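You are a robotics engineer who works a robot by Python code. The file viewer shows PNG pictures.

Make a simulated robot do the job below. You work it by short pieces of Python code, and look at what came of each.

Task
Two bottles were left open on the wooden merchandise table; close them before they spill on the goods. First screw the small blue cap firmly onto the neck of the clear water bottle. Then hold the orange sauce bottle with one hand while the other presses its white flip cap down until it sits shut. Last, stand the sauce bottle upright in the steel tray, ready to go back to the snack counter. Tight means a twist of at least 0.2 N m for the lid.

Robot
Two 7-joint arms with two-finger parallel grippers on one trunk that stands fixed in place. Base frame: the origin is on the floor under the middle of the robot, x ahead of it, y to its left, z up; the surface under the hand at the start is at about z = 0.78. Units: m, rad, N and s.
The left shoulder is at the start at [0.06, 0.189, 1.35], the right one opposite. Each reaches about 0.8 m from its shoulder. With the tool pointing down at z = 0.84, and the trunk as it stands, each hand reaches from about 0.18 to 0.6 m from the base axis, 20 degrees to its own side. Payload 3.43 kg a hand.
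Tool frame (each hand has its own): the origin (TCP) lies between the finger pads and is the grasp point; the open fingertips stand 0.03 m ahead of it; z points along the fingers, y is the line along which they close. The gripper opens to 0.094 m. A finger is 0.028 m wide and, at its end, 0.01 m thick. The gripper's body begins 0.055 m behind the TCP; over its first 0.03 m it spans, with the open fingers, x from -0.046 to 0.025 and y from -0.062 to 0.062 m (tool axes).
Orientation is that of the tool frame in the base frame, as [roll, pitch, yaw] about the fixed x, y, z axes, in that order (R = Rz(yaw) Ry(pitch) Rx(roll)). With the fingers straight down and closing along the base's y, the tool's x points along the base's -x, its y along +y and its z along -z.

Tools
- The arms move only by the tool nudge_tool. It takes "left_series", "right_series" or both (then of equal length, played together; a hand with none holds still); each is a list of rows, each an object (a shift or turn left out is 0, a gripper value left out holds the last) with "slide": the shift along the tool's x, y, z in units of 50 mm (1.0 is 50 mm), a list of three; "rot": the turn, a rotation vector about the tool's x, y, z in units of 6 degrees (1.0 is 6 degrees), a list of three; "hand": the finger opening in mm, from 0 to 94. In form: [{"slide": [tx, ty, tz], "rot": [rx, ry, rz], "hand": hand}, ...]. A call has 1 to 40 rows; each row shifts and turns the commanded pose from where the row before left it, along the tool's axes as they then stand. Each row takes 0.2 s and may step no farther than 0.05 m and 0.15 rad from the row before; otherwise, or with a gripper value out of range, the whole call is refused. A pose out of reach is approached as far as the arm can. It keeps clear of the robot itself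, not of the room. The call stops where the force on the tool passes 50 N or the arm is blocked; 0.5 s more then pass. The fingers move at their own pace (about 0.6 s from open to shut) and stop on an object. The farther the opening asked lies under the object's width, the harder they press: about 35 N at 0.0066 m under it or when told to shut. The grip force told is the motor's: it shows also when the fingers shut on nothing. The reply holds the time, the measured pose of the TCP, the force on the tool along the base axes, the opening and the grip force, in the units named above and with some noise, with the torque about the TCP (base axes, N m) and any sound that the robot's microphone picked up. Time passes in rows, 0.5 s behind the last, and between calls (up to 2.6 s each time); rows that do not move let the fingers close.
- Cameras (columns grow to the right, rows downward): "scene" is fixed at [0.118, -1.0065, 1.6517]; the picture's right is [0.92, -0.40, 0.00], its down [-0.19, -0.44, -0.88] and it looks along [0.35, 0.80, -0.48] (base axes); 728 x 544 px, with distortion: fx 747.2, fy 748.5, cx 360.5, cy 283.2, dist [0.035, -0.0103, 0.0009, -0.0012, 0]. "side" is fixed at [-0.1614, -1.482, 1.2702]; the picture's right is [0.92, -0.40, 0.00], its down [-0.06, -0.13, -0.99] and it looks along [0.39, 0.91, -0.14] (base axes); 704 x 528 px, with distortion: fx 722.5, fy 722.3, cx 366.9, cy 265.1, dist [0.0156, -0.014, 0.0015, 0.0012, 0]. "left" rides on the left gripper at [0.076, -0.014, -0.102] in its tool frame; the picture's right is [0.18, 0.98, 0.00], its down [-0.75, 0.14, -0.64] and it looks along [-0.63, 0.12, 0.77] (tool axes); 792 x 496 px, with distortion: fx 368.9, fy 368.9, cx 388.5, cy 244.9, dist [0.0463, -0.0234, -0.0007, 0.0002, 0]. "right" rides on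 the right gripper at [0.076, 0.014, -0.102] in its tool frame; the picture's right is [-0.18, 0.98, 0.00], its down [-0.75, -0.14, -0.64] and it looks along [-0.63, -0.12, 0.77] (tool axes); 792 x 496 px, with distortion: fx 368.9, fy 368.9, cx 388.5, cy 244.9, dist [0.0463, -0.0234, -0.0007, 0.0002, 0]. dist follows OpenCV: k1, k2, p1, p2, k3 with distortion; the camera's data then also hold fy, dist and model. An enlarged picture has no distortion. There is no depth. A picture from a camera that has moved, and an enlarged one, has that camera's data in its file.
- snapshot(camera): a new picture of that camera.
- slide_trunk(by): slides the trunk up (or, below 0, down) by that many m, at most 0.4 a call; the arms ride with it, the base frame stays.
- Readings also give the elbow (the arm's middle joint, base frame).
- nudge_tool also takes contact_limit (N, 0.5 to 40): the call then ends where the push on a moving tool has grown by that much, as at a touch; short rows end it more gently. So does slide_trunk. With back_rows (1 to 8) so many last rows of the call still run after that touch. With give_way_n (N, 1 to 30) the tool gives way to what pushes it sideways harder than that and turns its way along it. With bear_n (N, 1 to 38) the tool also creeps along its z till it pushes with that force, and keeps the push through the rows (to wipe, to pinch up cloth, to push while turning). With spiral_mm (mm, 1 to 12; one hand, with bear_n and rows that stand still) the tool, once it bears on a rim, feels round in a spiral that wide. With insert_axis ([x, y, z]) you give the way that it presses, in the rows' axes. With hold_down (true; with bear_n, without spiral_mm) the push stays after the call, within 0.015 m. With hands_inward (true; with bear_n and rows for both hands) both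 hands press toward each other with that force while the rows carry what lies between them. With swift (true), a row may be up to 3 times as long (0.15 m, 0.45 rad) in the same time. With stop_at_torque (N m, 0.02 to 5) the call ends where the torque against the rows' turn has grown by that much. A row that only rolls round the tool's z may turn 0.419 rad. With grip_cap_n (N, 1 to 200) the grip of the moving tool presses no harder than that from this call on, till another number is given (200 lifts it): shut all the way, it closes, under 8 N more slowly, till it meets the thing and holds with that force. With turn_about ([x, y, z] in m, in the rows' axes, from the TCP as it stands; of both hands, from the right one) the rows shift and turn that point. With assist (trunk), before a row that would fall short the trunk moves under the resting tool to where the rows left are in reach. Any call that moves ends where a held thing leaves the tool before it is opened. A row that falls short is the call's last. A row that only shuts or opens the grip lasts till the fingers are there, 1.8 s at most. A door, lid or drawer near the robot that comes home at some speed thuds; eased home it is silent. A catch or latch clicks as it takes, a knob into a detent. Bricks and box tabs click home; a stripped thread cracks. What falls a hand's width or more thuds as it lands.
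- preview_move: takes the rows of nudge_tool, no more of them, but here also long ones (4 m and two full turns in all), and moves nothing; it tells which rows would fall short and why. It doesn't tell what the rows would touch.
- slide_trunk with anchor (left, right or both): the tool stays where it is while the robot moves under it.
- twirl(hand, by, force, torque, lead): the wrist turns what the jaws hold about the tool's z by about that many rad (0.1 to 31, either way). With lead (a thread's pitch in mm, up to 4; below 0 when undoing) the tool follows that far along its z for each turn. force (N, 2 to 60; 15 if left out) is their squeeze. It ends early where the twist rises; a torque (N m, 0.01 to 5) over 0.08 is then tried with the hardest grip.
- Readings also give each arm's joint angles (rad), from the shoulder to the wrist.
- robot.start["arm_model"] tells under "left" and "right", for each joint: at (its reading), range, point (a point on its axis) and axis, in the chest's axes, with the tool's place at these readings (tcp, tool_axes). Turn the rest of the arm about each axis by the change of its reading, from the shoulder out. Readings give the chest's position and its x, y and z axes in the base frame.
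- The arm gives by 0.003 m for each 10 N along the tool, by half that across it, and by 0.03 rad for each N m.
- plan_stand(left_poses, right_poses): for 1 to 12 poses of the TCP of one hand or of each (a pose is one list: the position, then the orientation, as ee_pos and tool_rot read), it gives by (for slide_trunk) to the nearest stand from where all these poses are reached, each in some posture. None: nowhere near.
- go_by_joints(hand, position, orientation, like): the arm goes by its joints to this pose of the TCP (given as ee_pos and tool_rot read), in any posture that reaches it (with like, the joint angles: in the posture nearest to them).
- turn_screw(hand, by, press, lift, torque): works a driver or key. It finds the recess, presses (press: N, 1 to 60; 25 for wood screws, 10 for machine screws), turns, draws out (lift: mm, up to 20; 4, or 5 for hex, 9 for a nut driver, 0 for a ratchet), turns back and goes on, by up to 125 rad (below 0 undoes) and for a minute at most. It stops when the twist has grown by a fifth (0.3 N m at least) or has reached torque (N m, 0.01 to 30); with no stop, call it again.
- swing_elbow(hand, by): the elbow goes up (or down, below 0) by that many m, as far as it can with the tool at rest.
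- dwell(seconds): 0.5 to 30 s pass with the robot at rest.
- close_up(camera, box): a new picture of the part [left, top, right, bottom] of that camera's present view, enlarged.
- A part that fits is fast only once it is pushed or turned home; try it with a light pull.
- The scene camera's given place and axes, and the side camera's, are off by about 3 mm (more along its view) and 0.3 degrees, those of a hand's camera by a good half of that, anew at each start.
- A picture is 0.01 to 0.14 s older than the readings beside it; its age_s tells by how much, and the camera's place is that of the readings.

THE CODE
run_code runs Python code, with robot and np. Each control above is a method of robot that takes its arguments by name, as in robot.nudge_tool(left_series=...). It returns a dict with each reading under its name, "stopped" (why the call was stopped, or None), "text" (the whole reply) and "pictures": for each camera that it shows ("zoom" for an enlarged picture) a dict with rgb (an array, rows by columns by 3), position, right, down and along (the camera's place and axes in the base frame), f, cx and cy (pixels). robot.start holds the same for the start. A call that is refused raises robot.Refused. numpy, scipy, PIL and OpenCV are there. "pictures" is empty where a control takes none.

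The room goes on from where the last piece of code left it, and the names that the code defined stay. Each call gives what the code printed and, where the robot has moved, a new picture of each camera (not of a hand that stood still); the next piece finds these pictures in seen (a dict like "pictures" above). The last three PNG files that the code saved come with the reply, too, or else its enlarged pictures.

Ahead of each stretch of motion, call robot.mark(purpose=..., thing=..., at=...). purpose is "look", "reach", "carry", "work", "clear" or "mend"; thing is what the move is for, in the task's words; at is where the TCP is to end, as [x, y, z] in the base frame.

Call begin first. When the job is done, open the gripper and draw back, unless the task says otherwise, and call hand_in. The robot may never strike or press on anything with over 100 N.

Request:
begin()

```text
The code runs in /workdir/runs/start0.
clock: 0.0
left_ee_pos: [0.4187, 0.233, 1.1755]
left_tool_rot: [-3.14, -0.004, -3.141]
left_contact_force: [-0.3, 0.0, 0.2]
left_ft_torque: [0.01, 0.02, 0.02]
left_gripper_width: 0.094
left_finger_force: 0.1
left_joint angles: [0.122, 0.372, 0.349, 1.866, 0.0, 0.555, -0.122]
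left_elbow: [0.2466, 0.2109, 1.5924]
right_ee_pos: [0.389, -0.1403, 1.25]
right_tool_rot: [3.141, -0.002, -3.141]
right_contact_force: [0.8, 0.0, -0.3]
right_ft_torque: [0.02, 0.01, 0.0]
right_gripper_width: 0.0939
right_finger_force: 0.1
right_joint angles: [-0.147, 0.215, 0.187, 2.026, 0.0, 0.714, 0.147]
right_elbow: [0.1853, -0.1719, 1.6381]
trunk travel left (down, up): [-0.922, 0.068]
chest position: [0.0021, 0.0001, 1.3496]
chest axes: [[1.0, 0.0004, -0.0015], [-0.0004, 1.0, -0.0003], [0.0015, 0.0003, 1.0]]
at 0 s; pictures: scene, right, left, side
```

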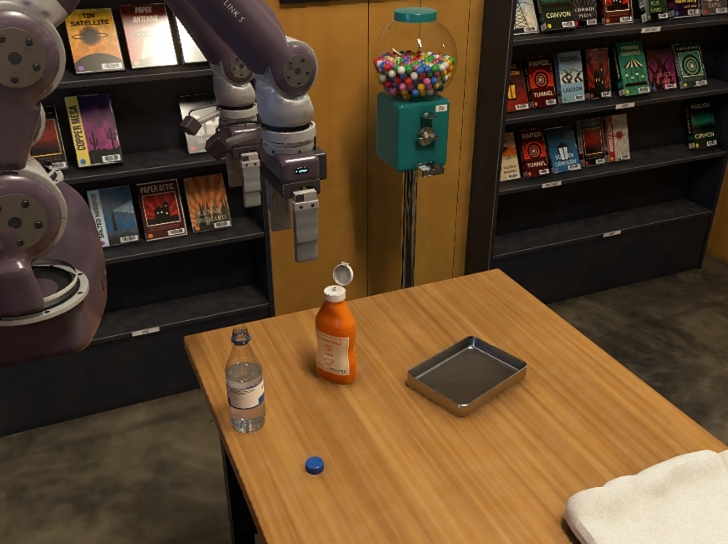

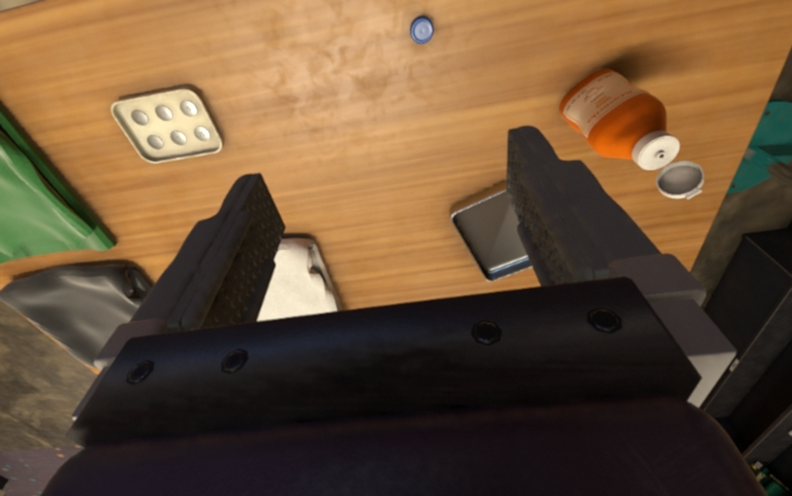

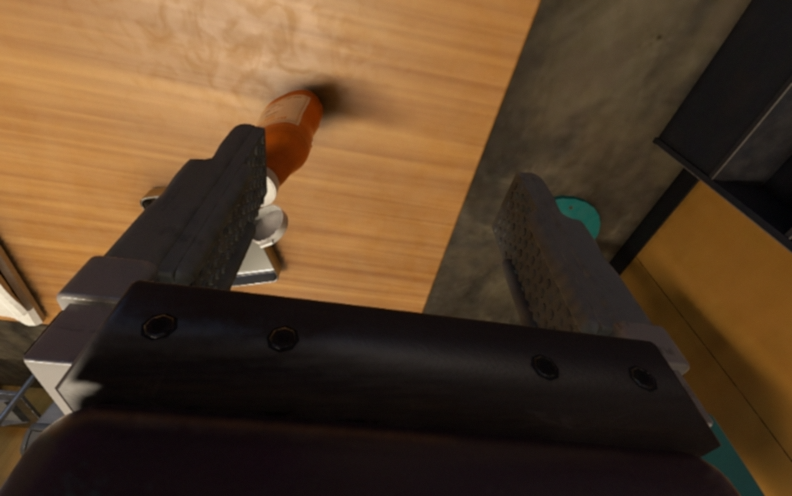

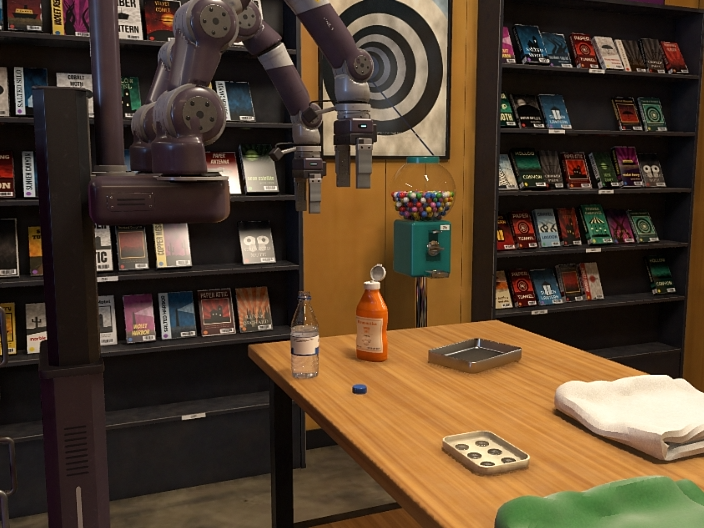

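```python
import json
print({k:(v if k!='pictures' else {c:{kk:vv for kk,vv in p.items() if kk!='rgb'} for c,p in v.items()}) for k,v in robot.start.items()})
Z={}
Z['s_water']=robot.close_up(camera='scene',box=[180,315,340,445])['pictures']['zoom']
Z['s_sauce']=robot.close_up(camera='scene',box=[260,250,420,390])['pictures']['zoom']
Z['d_both']=robot.close_up(camera='side',box=[270,255,430,400])['pictures']['zoom']
for k,p in Z.items(): print(k,p['rgb'].shape,{kk:vv for kk,vv in p.items() if kk!='rgb'})
```

```text
{'stopped': None, 'text': 'clock: 0.0\nleft_ee_pos: [0.4187, 0.233, 1.1755]\nleft_tool_rot: [-3.14, -0.004, -3.141]\nleft_contact_force: [-0.3, 0.0, 0.2]\nleft_ft_torque: [0.01, 0.02, 0.02]\nleft_gripper_width: 0.094\nleft_finger_force: 0.1\nleft_joint angles: [0.122, 0.372, 0.349, 1.866, 0.0, 0.555, -0.122]\nleft_elbow: [0.2466, 0.2109, 1.5924]\nright_ee_pos: [0.389, -0.1403, 1.25]\nright_tool_rot: [3.141, -0.002, -3.141]\nright_contact_force: [0.8, 0.0, -0.3]\nright_ft_torque: [0.02, 0.01, 0.0]\nright_gripper_width: 0.0939\nright_finger_force: 0.1\nright_joint angles: [-0.147, 0.215, 0.187, 2.026, 0.0, 0.714, 0.147]\nright_elbow: [0.1853, -0.1719, 1.6381]\ntrunk travel left (down, up): [-0.922, 0.068]\nchest position: [0.0021, 0.0001, 1.3496]\nchest axes: [[1.0, 0.0004, -0.0015], [-0.0004, 1.0, -0.0003], [0.0015, 0.0003, 1.0]]', 'clock': 0.0, 'left_ee_pos': [0.4187, 0.233, 1.1755], 'left_tool_rot': [-3.14, -0.004, -3.141], 'left_contact_force': [-0.3, 0.0, 0.2], 'left_ft_torque': [0.01, 0.02, 0.02], 'left_gripper_width': 0.094, 'left_finger_force': 0.1, 'left_joint angles': [0.122, 0.372, 0.349, 1.866, 0.0, 0.555, -0.122], 'left_elbow': [0.2466, 0.2109, 1.5924], 'right_ee_pos': [0.389, -0.1403, 1.25], 'right_tool_rot': [3.141, -0.002, -3.141], 'right_contact_force':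 [0.8, 0.0, -0.3], 'right_ft_torque': [0.02, 0.01, 0.0], 'right_gripper_width': 0.0939, 'right_finger_force': 0.1, 'right_joint angles': [-0.147, 0.215, 0.187, 2.026, 0.0, 0.714, 0.147], 'right_elbow': [0.1853, -0.1719, 1.6381], 'trunk travel left (down, up)': [-0.922, 0.068], 'chest position': [0.0021, 0.0001, 1.3496], 'chest axes': [[1.0, 0.0004, -0.0015], [-0.0004, 1.0, -0.0003], [0.0015, 0.0003, 1.0]], 'pictures': {'scene': {'position': array([ 0.118 , -1.0065,  1.6517]), 'right': array([ 0.917 , -0.3988,  0.    ]), 'down': array([-0.1913, -0.44  , -0.8774]), 'along': array([ 0.3499,  0.8046, -0.4798]), 'f': 747.2, 'cx': 360.5, 'cy': 283.2, 'fy': 748.5, 'dist': array([ 0.035 , -0.0103,  0.0009, -0.0012,  0.    ]), 'model': 'radial', 'age_s': 0.05}, 'right': {'position': array([ 0.3118, -0.1245,  1.3531]), 'right': array([ 0.1846,  0.9829, -0.0032]), 'down': array([ 0.7549, -0.1397,  0.6409]), 'along': array([ 0.6294, -0.1207, -0.7677]), 'f': 368.9, 'cx': 388.5, 'cy': 244.9, 'fy': 368.9, 'dist': array([ 0.0463, -0.0234, -0.0007,  0.0002,  0.    ]), 'model': 'radial', 'age_s': 0.041}, 'left': {'position': array([0.3432, 0.2179, 1.2781]), 'right': array([-1.843e-01,  9.829e-01,  3.000e-04]), 'down': array([0.7551, 0.1415, 0.6402]), 'along': array([ 0.6292,  0.1182, -0.7682]), 'f': 368.9, 'cx': 388.5, 'cy': 244.9, 'fy': 368.9, 'dist': array([ 0.0463, -0.0234, -0.0007,  0.0002,  0.    ]), 'model': 'radial', 'age_s': 0.044}, 'side': {'position': array([-0.1614, -1.482 ,  1.2702]), 'right': array([ 0.9177, -0.3974,  0.    ]), 'down': array([-0.0562, -0.1299, -0.9899]), 'along': array([ 0.3934,  0.9084, -0.1416]), 'f': 722.5, 'cx': 366.9, 'cy': 265.1, 'fy': 722.3, 'dist': array([ 0.0156, -0.014 ,  0.0015,  0.0012,  0.    ]), 'model': 'radial', 'age_s': 0.03}}, 'arm_model': {'left':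 {'at': [0.1227, 0.37158, 0.34872, 1.86523, 0.0, 0.55571, -0.12235], 'range': [[-2.25147, 2.25147], [-0.31416, 2.70526], [-0.45379, 1.65806], [0.03491, 2.56563], [-2.86234, 2.86234], [-2.00713, 0.95993], [-3.00197, 3.00197]], 'point': [[0.0582, 0.1885, -0.0995], [0.058, 0.1885, 0.0005], [0.115, 0.1955, 0.1486], [0.2447, 0.2115, 0.2452], [0.3193, 0.2207, 0.1901], [0.4159, 0.2326, 0.034], [0.416, 0.2326, -0.036]], 'axis': [[-0.0015, -0.0003, 1.0], [-0.1224, 0.9925, 0.0001], [-0.1224, 0.9925, 0.0001], [-0.1224, 0.9925, 0.0001], [-0.5251, -0.0648, 0.8485], [-0.1224, 0.9925, 0.0001], [-0.0018, -0.0003, 1.0]], 'slides': [False, False, False, False, False, False, False], 'tcp': [0.4163, 0.2327, -0.171], 'tool_axes': [[-1.0, -0.0004, -0.0018], [-0.0004, 1.0, 0.0003], [0.0018, 0.0003, -1.0]]}, 'right': {'at': [-0.14748, 0.21433, 0.1871, 2.0265, -0.00017, 0.71314, 0.14713], 'range': [[-2.25147, 2.25147], [-0.31416, 2.70526], [-0.45379, 1.65806], [0.03491, 2.56563], [-2.86234, 2.86234], [-2.00713, 0.95993], [-3.00197, 3.00197]], 'point': [[0.0582, -0.1891, -0.0996], [0.058, -0.1892, 0.0004], [0.0912, -0.1842, 0.1556], [0.184, -0.1705, 0.2883], [0.266, -0.1583, 0.2457], [0.3853, -0.1406, 0.1069], [0.3854, -0.1406, 0.0369]], 'axis': [[0.0015, 0.0003, -1.0], [-0.1469, 0.9891, 0.0], [-0.1469, 0.9891, 0.0], [-0.1469, 0.9891, 0.0], [0.6486, 0.0964, -0.755], [-0.1471, 0.9891, -0.0001], [0.0019, 0.0002, -1.0]], 'slides': [False, False, False, False, False, False, False], 'tcp': [0.3857, -0.1405, -0.0981], 'tool_axes': [[-1.0, -0.0004, -0.0019], [-0.0004, 1.0, 0.0002], [0.0019, 0.0002, -1.0]]}}}
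s_water (543, 728, 3) {'position': array([ 0.118 , -1.0065,  1.6517]), 'right': array([ 0.917 , -0.3988,  0.    ]), 'down': array([-0.1913, -0.44  , -0.8774]), 'along': array([ 0.3499,  0.8046, -0.4798]), 'f': 3131.4, 'cx': 783.6, 'cy': -132.6, 'age_s': 0.05}
s_sauce (543, 728, 3) {'position': array([ 0.118 , -1.0065,  1.6517]), 'right': array([ 0.917 , -0.3988,  0.    ]), 'down': array([-0.1913, -0.44  , -0.8774]), 'along': array([ 0.3499,  0.8046, -0.4798]), 'f': 2905.6, 'cx': 443.5, 'cy': 128.7, 'age_s': 0.05}
d_both (525, 704, 3) {'position': array([-0.1614, -1.482 ,  1.2702]), 'right': array([ 0.9177, -0.3974,  0.    ]), 'down': array([-0.0562, -0.1299, -0.9899]), 'along': array([ 0.3934,  0.9084, -0.1416]), 'f': 2618.0, 'cx': 413.3, 'cy': 36.5, 'age_s': 0.03}
at 0 s; pictures: 002_zoom.png, 003_zoom.png, 004_zoom.png
```

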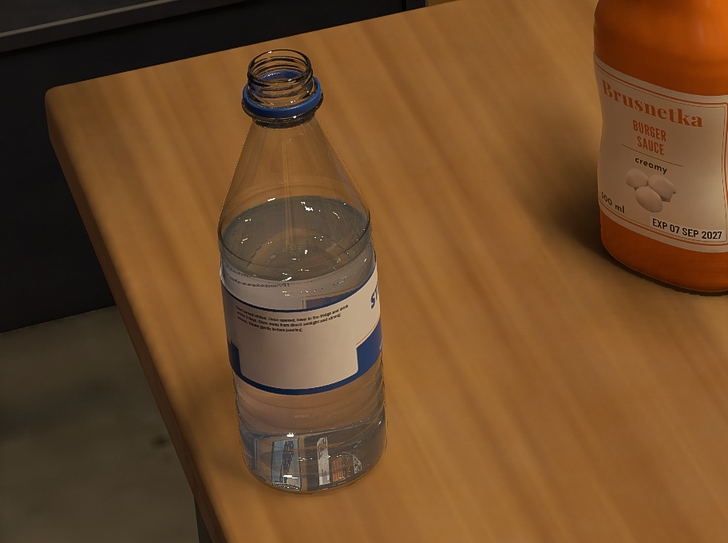

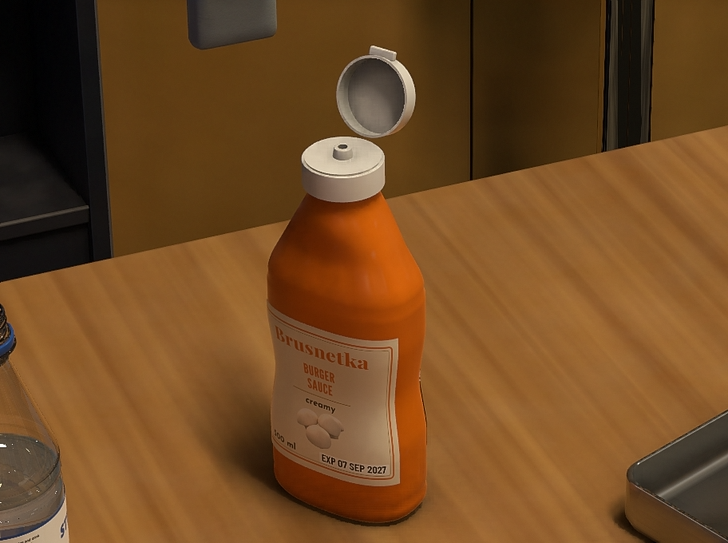

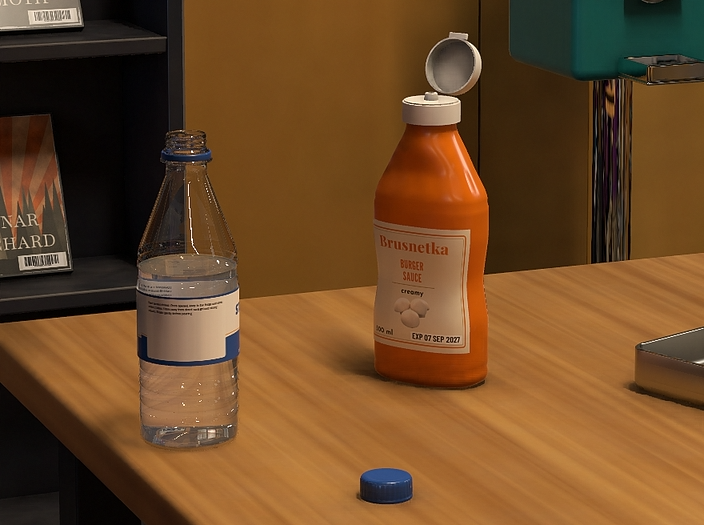

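```python
import cv2
from PIL import Image
from scipy.spatial.transform import Rotation as Rot
def zoom(cam,box,name=None):
    p=robot.close_up(camera=cam,box=box)['pictures']['zoom']
    if name: Z[name]=p
    return p
def ray(p,u,v):
    fy=p.get('fy',p['f'])
    if 'dist' in p and p['dist'] is not None:
        K=np.array([[p['f'],0,p['cx']],[0,fy,p['cy']],[0,0,1.]])
        x,y=cv2.undistortPoints(np.array([[[u,v]]],float),K,np.array(p['dist'],float))[0,0]
    else:
        x,y=(u-p['cx'])/p['f'],(v-p['cy'])/fy
    d=x*np.array(p['right'])+y*np.array(p['down'])+np.array(p['along'])
    return np.array(p['position'],float),d/np.linalg.norm(d)
def proj(p,X):
    X=np.atleast_2d(X)-np.array(p['position'])
    x=X@np.array(p['right']);y=X@np.array(p['down']);z=X@np.array(p['along'])
    x=x/z;y=y/z
    if 'dist' in p and p['dist'] is not None:
        k1,k2,p1,p2,k3=p['dist'];r2=x*x+y*y
        s=1+k1*r2+k2*r2**2+k3*r2**3
        x,y=x*s+2*p1*x*y+p2*(r2+2*x*x),y*s+p1*(r2+2*y*y)+2*p2*x*y
    return np.stack([p['f']*x+p['cx'],p.get('fy',p['f'])*y+p['cy']],-1)
def onz(p,u,v,z):
    o,d=ray(p,u,v);return o+d*(z-o[2])/d[2]
def tri(*obs):
    A=np.zeros((3,3));b=np.zeros(3);rs=[]
    for p,u,v in obs:
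        o,d=ray(p,u,v);M=np.eye(3)-np.outer(d,d);A+=M;b+=M@o;rs.append((o,M))
    X=np.linalg.solve(A,b)
    return X,[round(float(np.linalg.norm(M@(X-o))),4) for o,M in rs]
np.set_printoptions(precision=4,suppress=True)
zoom('right',[560,50,740,210],'r_sauce')
zoom('right',[380,0,470,60],'r_cap')
zoom('scene',[280,440,350,490],'s_cap')
print(tri((Z['s_water'],279,66),(Z['d_both'],186,134)))
print(tri((Z['s_sauce'],343,146),(Z['d_both'],431,93)))
print(tri((Z['s_sauce'],383,52),(Z['d_both'],458,35)))
```

```text
(array([0.3542, 0.0573, 0.9762]), [0.0042, 0.0042])
(array([0.5541, 0.1283, 0.9787]), [0.0046, 0.0046])
(array([0.5827, 0.1467, 1.0147]), [0.0047, 0.0047])
at 0 s; pictures: 005_zoom.png, 006_zoom.png, 007_zoom.png
```

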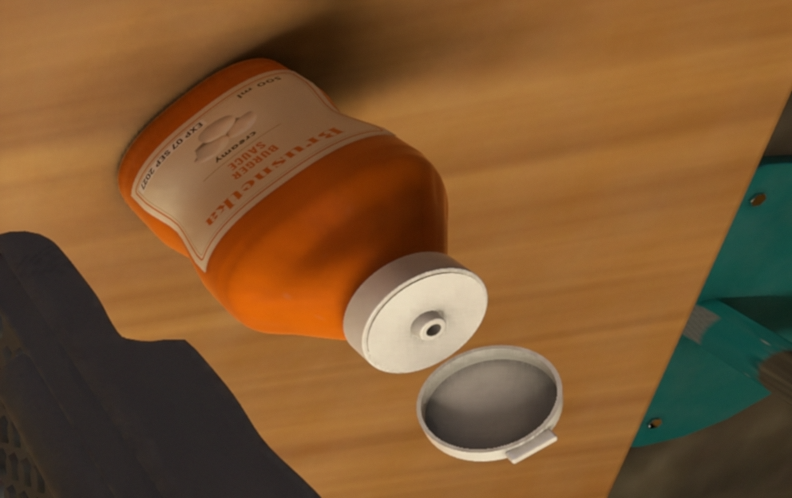

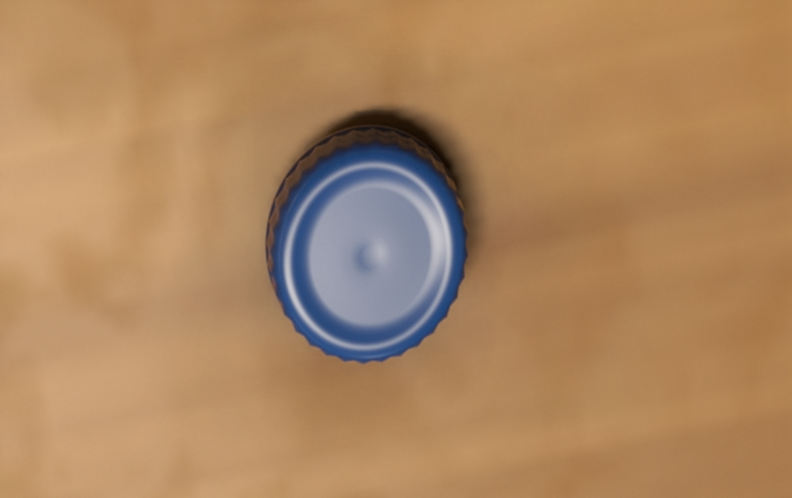

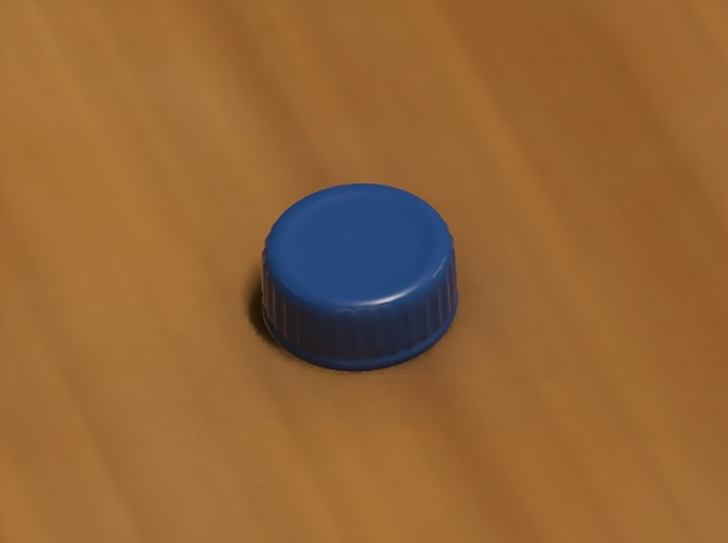

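```python
zoom('side',[320,360,400,420],'d_cap')
zoom('scene',[395,320,535,425],'s_tray')
zoom('side',[415,310,535,400],'d_tray')
print(tri((Z['s_cap'],359,244),(Z['r_cap'],369,256)))
print(tri((Z['s_sauce'],343,146),(Z['r_sauce'],432,329)))
print(tri((Z['d_both'],431,93),(Z['r_sauce'],432,329)))
print(tri((Z['s_sauce'],383,52),(Z['r_sauce'],532,448)))
```

```text
(array([ 0.4229, -0.102 ,  0.7908]), [0.0048, 0.0048])
(array([0.5588, 0.1361, 0.9704]), [0.0037, 0.0037])
(array([0.549 , 0.1287, 0.9794]), [0.0003, 0.0003])
(array([0.5912, 0.1602, 1.0038]), [0.0026, 0.0026])
at 0 s; pictures: 008_zoom.png, 009_zoom.png, 010_zoom.png
```

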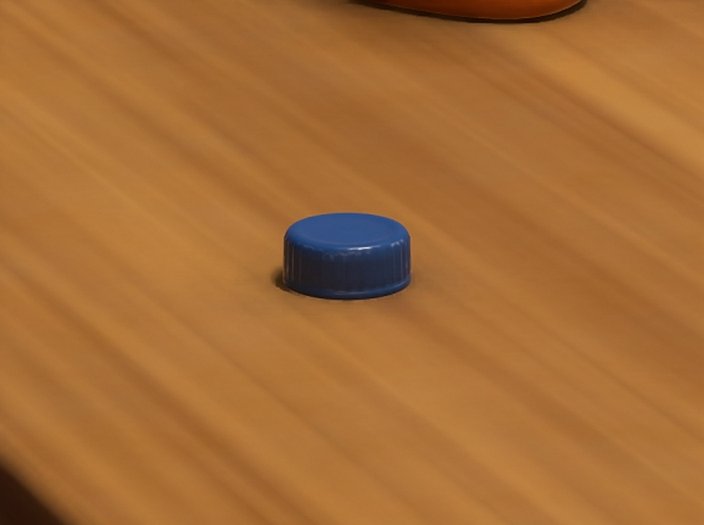

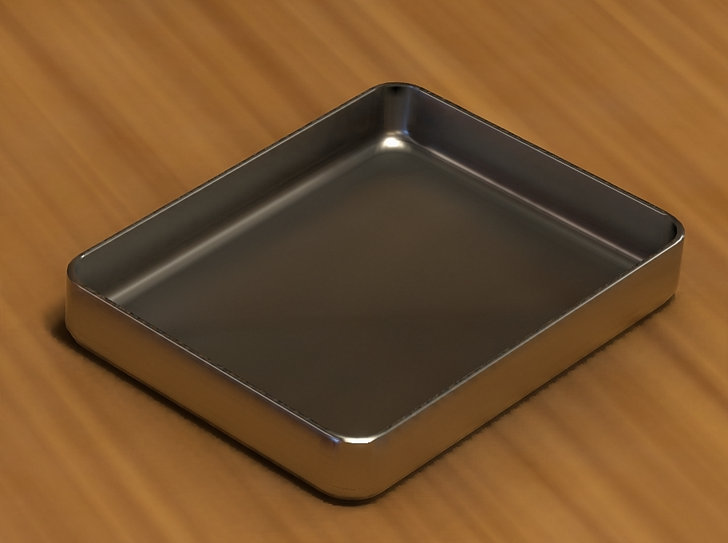

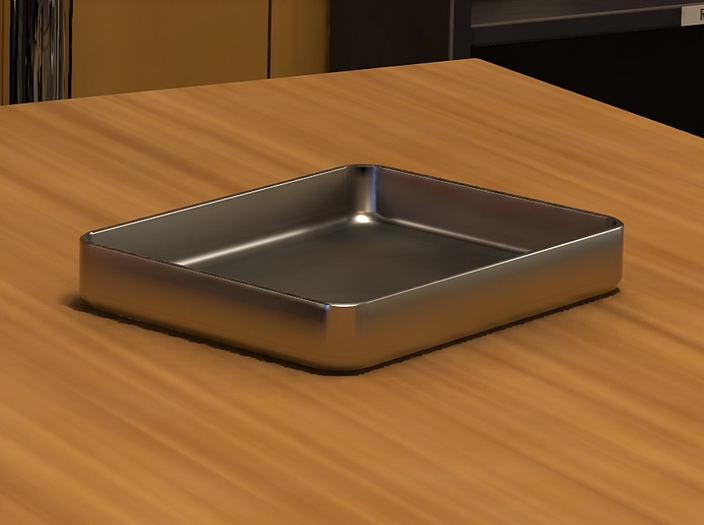

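```python
zoom('scene',[170,100,370,270],'s_grip')
zoom('side',[255,90,415,220],'d_grip')
zoom('left',[120,60,400,300],'l_sauce')
```

```text
at 0 s; pictures: 011_zoom.png, 012_zoom.png, 013_zoom.png
```

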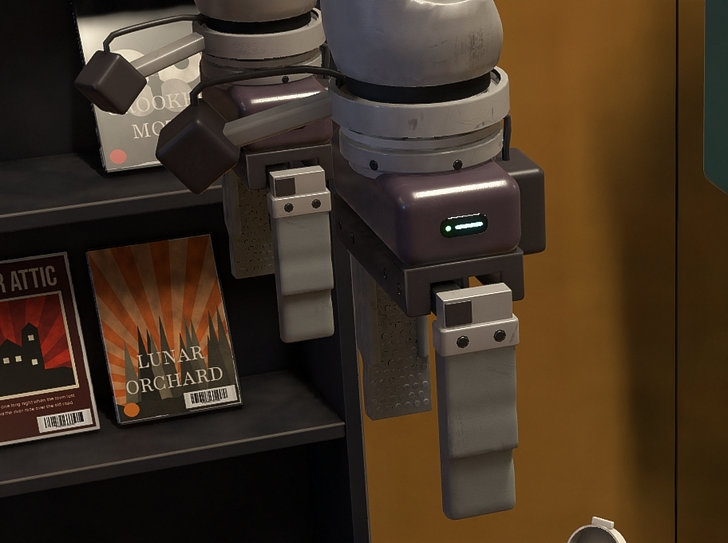

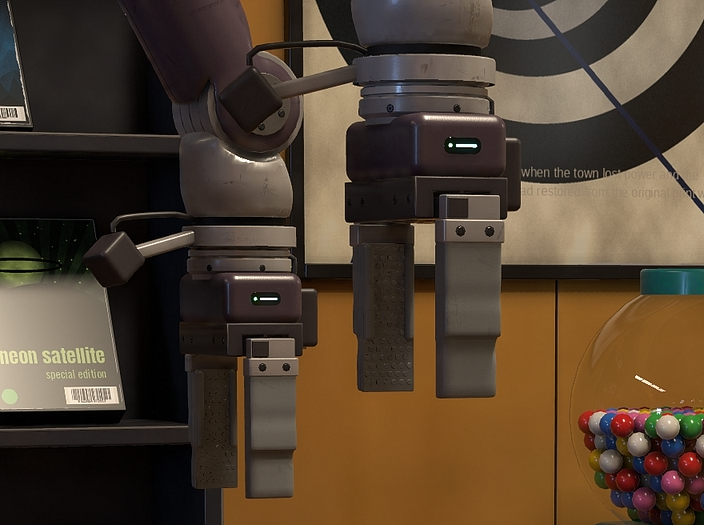

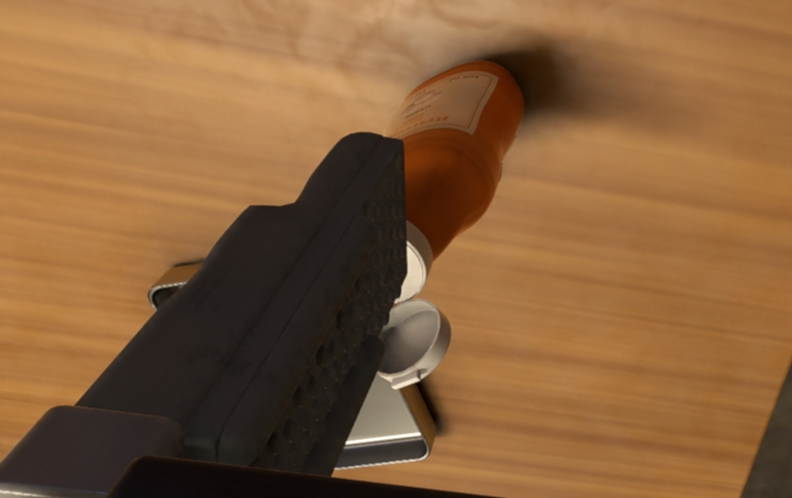

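```python
from scipy.optimize import least_squares
S=robot.start
def Rm(e): return Rot.from_euler('xyz',e).as_matrix()
def pose(r,h): return np.array(r[h+'_ee_pos'],float),Rm(r[h+'_tool_rot'])
camname={'s':'scene','d':'side','r':'right','l':'left'}
CI={'scene':0,'side':1,'right':2,'left':3}
def corr(p,c):
    # c: 6 vector (rot in camera axes, shift in camera axes)
    A=np.stack([p['right'],p['down'],p['along']],1).astype(float)
    A2=A@Rot.from_rotvec(c[:3]).as_matrix()
    q=dict(p);q['position']=np.array(p['position'])+A@c[3:];q['right'],q['down'],q['along']=A2.T
    return q
PT={ 'nozzle':[('s_sauce',343,146),('d_both',431,93),('r_sauce',432.5,329)],
 'tab':[('s_sauce',384,49),('d_both',458.5,33),('r_sauce',534,451),('l_sauce',405,385)],
 'cap':[('s_cap',359,244),('d_cap',347,232),('r_cap',370,256)],
}
# tool-fixed points: name -> (prior, sigma, [(pic,u,v,hand,reading)])
TP={'tipout':([0,-0.056,0.03],[.0005,.002,.001],[('s_grip',481,514,'right',S),('d_grip',467,397,'right',S),('s_grip',308,340,'left',S),('d_grip',270.5,497,'left',S)]),
 'tipin':([0,0.047,0.03],[.0005,.001,.001],[('s_grip',400,416,'right',S),('d_grip',387,391,'right',S),('d_grip',215,487.5,'left',S)]),
 'led':([0,-0.06,-0.1],[.1,.1,.1],[('s_grip',447.5,229,'right',S),('d_grip',450,145,'right',S),('d_grip',255,299,'left',S)]),
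 'scr':([0,-0.068,-0.045],[.0005,.01,.1],[('s_grip',481,338.5,'right',S),('d_grip',475,231,'right',S),('s_grip',302,205.5,'left',S),('d_grip',274.5,367,'left',S)]),
}
def bundle(verbose=True):
    global CC,XP
    pn=list(PT);tn=list(TP)
    x0=np.concatenate([np.zeros(24)]+[tri(*[(Z[a],u,v) for a,u,v in PT[n]])[0] for n in pn]+[TP[n][0] for n in tn])
    sg=np.concatenate([[.004]*3+[.003,.003,.005]]*2+[[.0025]*3+[.0017,.0017,.003]]*2)
    def res(x,show=False):
        r=[x[:24]/sg]
        def one(a,u,v,X,n):
            c=CI[camname[a[0]]];p=corr(Z[a],x[6*c:6*c+6])
            d=np.linalg.norm(X-p['position'])
            e=(proj(p,X)[0]-[u,v])/p['f']*d
            if show: print(n,a,(e*1000).round(1))
            r.append(e/0.0006)
        for i,n in enumerate(pn):
            for a,u,v in PT[n]: one(a,u,v,x[24+3*i:27+3*i],n)
        for i,n in enumerate(tn):
            j=24+3*len(pn)+3*i;t=x[j:j+3];r.append((t-TP[n][0])/TP[n][1])
            for a,u,v,h,rd in TP[n][2]:
                P,R=pose(rd,h);one(a,u,v,P+R@t,n)
        return np.concatenate(r)
    s=least_squares(res,x0,x_scale=0.001);x=s.x
    if verbose: res(x,True)
    cov=np.sqrt(np.diag(np.linalg.inv(s.jac.T@s.jac)))
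    CC=x[:24].reshape(4,6);XP={n:x[24+3*i:27+3*i] for i,n in enumerate(pn+tn)}
    print(CC)
    for i,n in enumerate(pn+tn): print(n,XP[n],cov[24+3*i:27+3*i])
def C(a): return corr(Z[a],CC[CI[camname[a[0]]]])
PT['neck']=[('s_water',279.5,66),('d_both',186,134)]
bundle()
```

```text
nozzle s_sauce [-0.1  0.3]
nozzle d_both [ 0.1 -0.2]
nozzle r_sauce [0.1 0.1]
tab s_sauce [-0.1 -0.1]
tab d_both [ 0.3 -0.2]
tab r_sauce [-0.1 -0.3]
tab l_sauce [0.1 0. ]
cap s_cap [0.  0.2]
cap d_cap [-0.3 -0.1]
cap r_cap [0.  0.2]
neck s_water [0.1 0. ]
neck d_both [-0.1 -0. ]
tipout s_grip [ 0.1 -0.1]
tipout d_grip [ 0.4 -0.1]
tipout s_grip [-0.2 -0.3]
tipout d_grip [-0.3  0.5]
tipin s_grip [ 0.1 -0.4]
tipin d_grip [ 0.2 -0.2]
tipin d_grip [0.2 0.4]
led s_grip [ 0.1 -0. ]
led d_grip [ 0.1 -0. ]
led d_grip [-0.2  0. ]
scr s_grip [ 0.1 -0. ]
scr d_grip [ 0.1 -0.3]
scr s_grip [-0.1  0.4]
scr d_grip [-0.4  0. ]
[[-0.0015 -0.0061 -0.0008  0.0002 -0.0023 -0.0037]
 [-0.002  -0.0008 -0.0021  0.0021 -0.0028 -0.0044]
 [-0.0012  0.0006 -0.0011  0.0005  0.      0.0028]
 [-0.      0.0005 -0.      0.0006  0.      0.0006]]
nozzle [0.5499 0.1282 0.9789] [0.001  0.0016 0.0012]
tab [0.5798 0.1485 1.0159] [0.001  0.0015 0.0011]
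cap [ 0.4202 -0.1013  0.7919] [0.0012 0.0016 0.0015]
neck [0.3502 0.0571 0.9764] [0.001  0.0024 0.0013]
tipout [ 0.     -0.0569  0.0299] [0.0004 0.0013 0.0007]
tipin [0.0003 0.0471 0.0305] [0.0004 0.0009 0.0007]
led [ 0.0065 -0.0497 -0.0887] [0.0009 0.0024 0.0008]
scr [-0.0002 -0.0643 -0.0487] [0.0004 0.0017 0.0008]
at 0 s; pictures: none, as the robot has not moved
```

```python
def onplane(p,u,v,P0,n):
    o,d=ray(p,u,v);return o+d*((P0-o)@n)/(d@n)
def prof(a,axis,pts):
    p=C(a);n=np.array([*(np.array(axis[:2])-p['position'][:2]),0]);n/=np.linalg.norm(n);t=np.array([n[1],-n[0],0])
    print(a,'view dir',np.degrees(np.arctan2(n[1],n[0])))
    for nm,ul,ur,v in pts:
        A=onplane(p,ul,v,np.array(axis),n);B=onplane(p,ur,v,np.array(axis),n)
        print(' ',nm,'z %.4f  l %.4f r %.4f w %.4f'%((A[2]+B[2])/2,(A-axis)@t,(B-axis)@t,(B-A)@t))
prof('d_both',XP['neck'],[('top',166,206,134),('ring',161,212,155),('under',166,206,168),('shoulder',137,237,258),('labtop',137,239,288),('labbot',138,240,355),('low',140,239,400),('bot',141,238,433)])
prof('d_both',XP['nozzle'],[('captop',402,461,101),('capbot',402,461,120),('shoulder',375,488,200),('w1',374,489,225),('waist',376,484,275),('low',374,487,340),('bot',374,486,376)])
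prof('s_sauce',XP['nozzle'],[('captop',301,385,158),('capbot',303,385,183),('shoulder',267,425,280),('waist',272,420,370),('low',270,428,430),('bot',274,426,485)])
prof('d_cap',XP['cap'],[('top',284,410,234),('bot',283,411,281)])
for nm,s_,d_ in [('left',(72,268),(84,238)),('far',(398,84),(364,165)),('right',(680,228),(620,222)),('near',(355,441),(344,305))]:
    print(nm,tri((C('s_tray'),*s_),(C('d_tray'),*d_)),onz(C('s_tray'),*s_,0.808))
sc=corr(S['pictures']['scene'],CC[0])
print('table',[onz(sc,u,v,0.779) for u,v in [(184,337),(498,268),(266,543),(727,450)]])
```

```text
d_both view dir 71.67419125033376
  top z 0.9763  l -0.0124 r 0.0127 w 0.0250
  ring z 0.9629  l -0.0157 r 0.0163 w 0.0320
  under z 0.9546  l -0.0126 r 0.0125 w 0.0251
  shoulder z 0.8966  l -0.0315 r 0.0315 w 0.0631
  labtop z 0.8771  l -0.0318 r 0.0326 w 0.0644
  labbot z 0.8334  l -0.0317 r 0.0329 w 0.0647
  low z 0.8039  l -0.0308 r 0.0321 w 0.0629
  bot z 0.7821  l -0.0305 r 0.0313 w 0.0618
d_both view dir 66.23701470814811
  captop z 0.9731  l -0.0198 r 0.0205 w 0.0403
  capbot z 0.9599  l -0.0198 r 0.0206 w 0.0404
  shoulder z 0.9041  l -0.0383 r 0.0394 w 0.0777
  w1 z 0.8865  l -0.0390 r 0.0402 w 0.0791
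  waist z 0.8513  l -0.0376 r 0.0369 w 0.0745
  low z 0.8052  l -0.0390 r 0.0393 w 0.0783
  bot z 0.7795  l -0.0390 r 0.0387 w 0.0777
s_sauce view dir 69.1661615066109
  captop z 0.9726  l -0.0202 r 0.0201 w 0.0403
  capbot z 0.9588  l -0.0196 r 0.0199 w 0.0395
  shoulder z 0.9039  l -0.0386 r 0.0389 w 0.0775
  waist z 0.8511  l -0.0378 r 0.0361 w 0.0739
  low z 0.8148  l -0.0399 r 0.0400 w 0.0799
  bot z 0.7808  l -0.0389 r 0.0388 w 0.0777
d_cap view dir 67.23879464694332
  top z 0.7912  l -0.0151 r 0.0158 w 0.0310
  bot z 0.7792  l -0.0154 r 0.0161 w 0.0315
left (array([0.6689, 0.0474, 0.808 ]), [0.0002, 0.0002]) [0.6687 0.0475 0.808 ]
far (array([0.8453, 0.1085, 0.8085]), [0.0001, 0.0001]) [0.8456 0.1092 0.808 ]
right (array([ 0.8918, -0.0219,  0.8089]), [0.0004, 0.0004]) [ 0.8922 -0.0207  0.808 ]
near (array([ 0.7138, -0.0861,  0.8088]), [0.0009, 0.0009]) [ 0.7136 -0.0848  0.808 ]
table [array([0.3009, 0.3906, 0.779 ]), array([1.0945, 0.3957, 0.779 ]), array([ 0.2992, -0.2215,  0.779 ]), array([ 1.0892, -0.3375,  0.779 ])]
at 0 s; pictures: none, as the robot has not moved
```

```python
zoom('scene',[295,252,385,314],'s_lid')
zoom('side',[335,250,415,305],'d_lid')
zoom('right',[610,125,730,205],'r_lid')
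```

```text
at 0 s; pictures: 014_zoom.png, 015_zoom.png, 016_zoom.png
```

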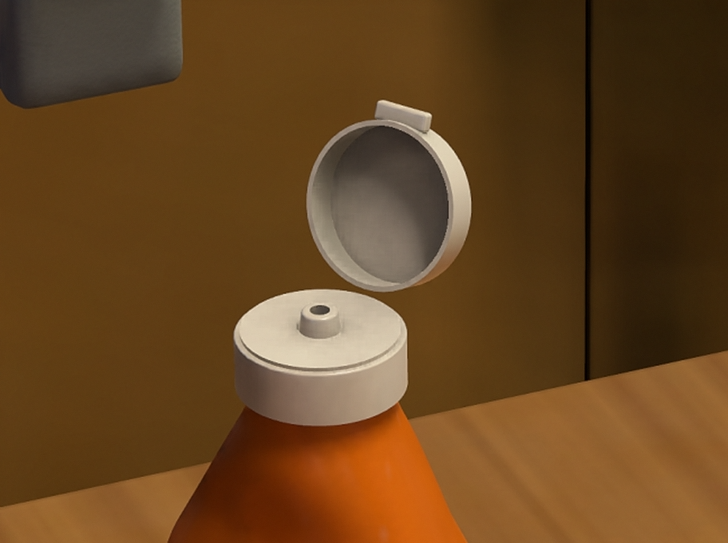

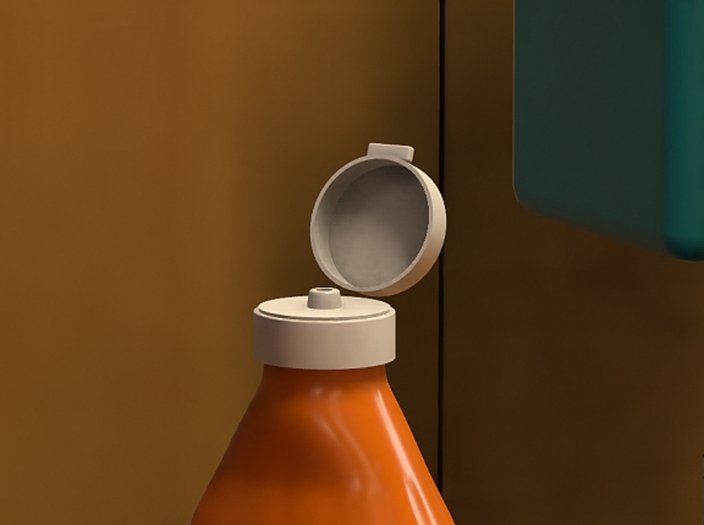

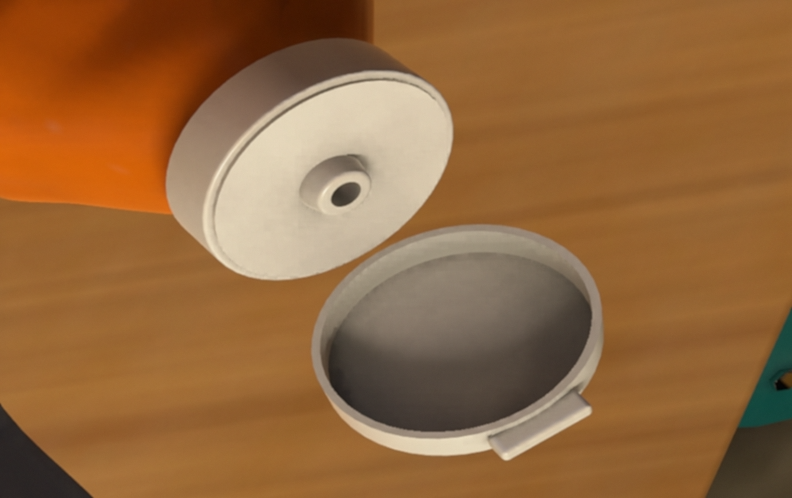

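```python
rim={'s_lid':[(307,200),(320,155),(345,129),(378,120),(410,130),(440,165),(452,215),(440,262),(415,285),(385,291),(350,280),(320,248)],
'd_lid':[(310,232),(320,190),(345,164),(378,155),(410,166),(428,190),(433,215),(424,255),(400,281),(365,292),(335,283),(316,260)],
'r_lid':[(312,350),(330,295),(380,252),(440,229),(490,225),(550,240),(590,277),(602,320),(585,370),(500,428),(430,439),(370,425),(325,388)]}
def circ(c,az,el,r,n=720):
    e=np.array([np.cos(az),np.sin(az),0]);h=np.array([-e[1],e[0],0]);up=e*np.cos(el)+np.array([0,0,np.sin(el)])
    t=np.linspace(0,2*np.pi,n)[:,None]
    return c+r*(np.cos(t)*h+np.sin(t)*up)
def rs(x):
    P=circ(x[:3],x[3],x[4],x[5],3000);o=[]
    for a,pts in rim.items():
        q=proj(C(a),P)
        for pt in pts:o.append(np.linalg.norm(q-pt,axis=1).min())
    return np.array(o)
s=least_squares(rs,[.573,.144,.995,.6,1.25,.02],x_scale=[.001]*3+[.05,.05,.001],diff_step=1e-4,loss='soft_l1')
print(s.x,np.degrees(s.x[3:5]),np.abs(s.fun).mean())
c=s.x[:3];az,el,r=s.x[3:]
e=np.array([np.cos(az),np.sin(az),0]);up=e*np.cos(el)+[0,0,np.sin(el)]
N=XP['nozzle']
for nm,P in [('low',c-r*up),('c',c),('hi',c+r*up),('tab',XP['tab'])]:
    d=P-N;print(nm,P,np.hypot(*d[:2]),np.degrees(np.arctan2(d[1],d[0])))
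# label corners
print(tri((C('s_sauce'),398,339),(C('d_both'),471,229),(C('r_sauce'),204,271)))
print(tri((C('s_sauce'),400,484),(C('d_both'),470,353),(C('r_sauce'),131,190)))
print('logo',tri((C('s_sauce'),320,404),(C('d_both'),411,292),(C('r_sauce'),240,152)))
print('sauce',tri((C('s_sauce'),319,385),(C('d_both'),412,277),(C('r_sauce'),250,167)))
print('500',tri((C('s_sauce'),287,444),(C('d_both'),385,332),(C('r_sauce'),285,89),(C('l_sauce'),465,79)))
```

```text
[0.5713 0.1433 0.9943 0.5957 1.2421 0.02  ] [34.1285 71.1692] 1.0409747410502452
low [0.566  0.1397 0.9753] 0.019712539510155645 35.4995386911622
c [0.5713 0.1433 0.9943] 0.026174052162850965 35.161027060424175
hi [0.5767 0.1469 1.0132] 0.0326361166634499 34.95656341953619
tab [0.5798 0.1485 1.0159] 0.03608151601911272 34.08125697062277
(array([0.5612, 0.0879, 0.8907]), [0.0003, 0.0008, 0.0005])
(array([0.5606, 0.088 , 0.8045]), [0.0005, 0.0011, 0.0016])
logo (array([0.5312, 0.1168, 0.8436]), [0.001, 0.0008, 0.0016])
sauce (array([0.5323, 0.1171, 0.8545]), [0.002, 0.0011, 0.0031])
500 (array([0.5188, 0.1379, 0.8126]), [0.0035, 0.0014, 0.0077, 0.0046])
at 0 s; pictures: none, as the robot has not moved
```

```python
from scipy.spatial.transform import Slerp
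from scipy.interpolate import CubicSpline, PchipInterpolator
rad=np.radians
def Rside(az,t):
    az,t=rad(az),rad(t)
    z=np.array([np.cos(az)*np.cos(t),np.sin(az)*np.cos(t),-np.sin(t)]);y=np.array([-np.sin(az),np.cos(az),0])
    return np.stack([np.cross(y,z),y,z],1)
def Rdown(yaw): return Rside(yaw,90)   # yaw 0 = start orientation
def hv(az): return np.array([np.cos(rad(az)),np.sin(rad(az)),0])
UP=np.array([0,0,1.])
def p6(P,R): return [float(v) for v in (*P,*Rot.from_matrix(R).as_euler('xyz'))]
W=np.array([0.3504,0.0570,0]);SB=np.array([0.5500,0.1282,0]);TR=np.array([0.780,0.012,0]);CAP=np.array([0.4202,-0.1013,0])
L=[p6(W-0.006*hv(-65)+0.862*UP,Rside(-65,22)),p6(W-0.09*hv(-65)+0.87*UP,Rside(-65,22)),p6(SB-0.012*hv(-55.5)+0.885*UP,Rside(-55.5,22)),
   p6(TR-0.012*hv(-25)+0.887*UP,Rside(-25,22)),p6(TR-0.012*hv(-25)+0.94*UP,Rside(-25,22))]
Rr=[p6(CAP+0.811*UP,Rdown(100)),p6(W+1.03*UP,Rdown(190)),p6(W+0.995*UP,Rdown(0)),p6(SB+0.045*hv(34.5)+1.03*UP,Rside(34.5,65)),p6(SB+0.045*hv(34.5)+1.07*UP,Rside(34.5,65)),p6(SB-0.02*hv(34.5)+1.01*UP,Rside(34.5,80))]
print(robot.plan_stand(left_poses=L,right_poses=Rr)['text'])
for l in L: print('L',robot.plan_stand(left_poses=[l])['text'])
for l in Rr: print('R',robot.plan_stand(right_poses=[l])['text'])
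P,R=pose(S,'right')
for nm,s_,d_ in [('cam left',(155,152),(218,104)),('cam bottom',(199,194),(250,132)),('cam top',(195,96),(252,67)),('box low',(545,249),(520,209)),('rail',(523,299),(507,218))]:
    X,e_=tri((C('s_grip'),*s_),(C('d_grip'),*d_));print(nm,R.T@(X-P),e_)
zoom('side',[275,280,335,322],'d_neck');zoom('scene',[205,315,275,365],'s_neck')
```

```text
by: None
L by: 0.0
L by: 0.0
L by: -0.2
L by: -0.4
L by: -0.3
R by: -0.1
R by: 0.0
R by: 0.0
R by: -0.1
R by: -0.1
R by: -0.1
cam left [ 0.0991  0.021  -0.1092] [0.0007, 0.0007]
cam bottom [ 0.0872  0.0069 -0.0954] [0.0002, 0.0002]
cam top [ 0.0805  0.0254 -0.1276] [0.001, 0.001]
box low [-0.0461 -0.0136 -0.0602] [0.0001, 0.0001]
rail [-0.0237 -0.048  -0.0549] [0.0002, 0.0002]
at 0 s; pictures: scene, side, 029_zoom.png, 030_zoom.png
```

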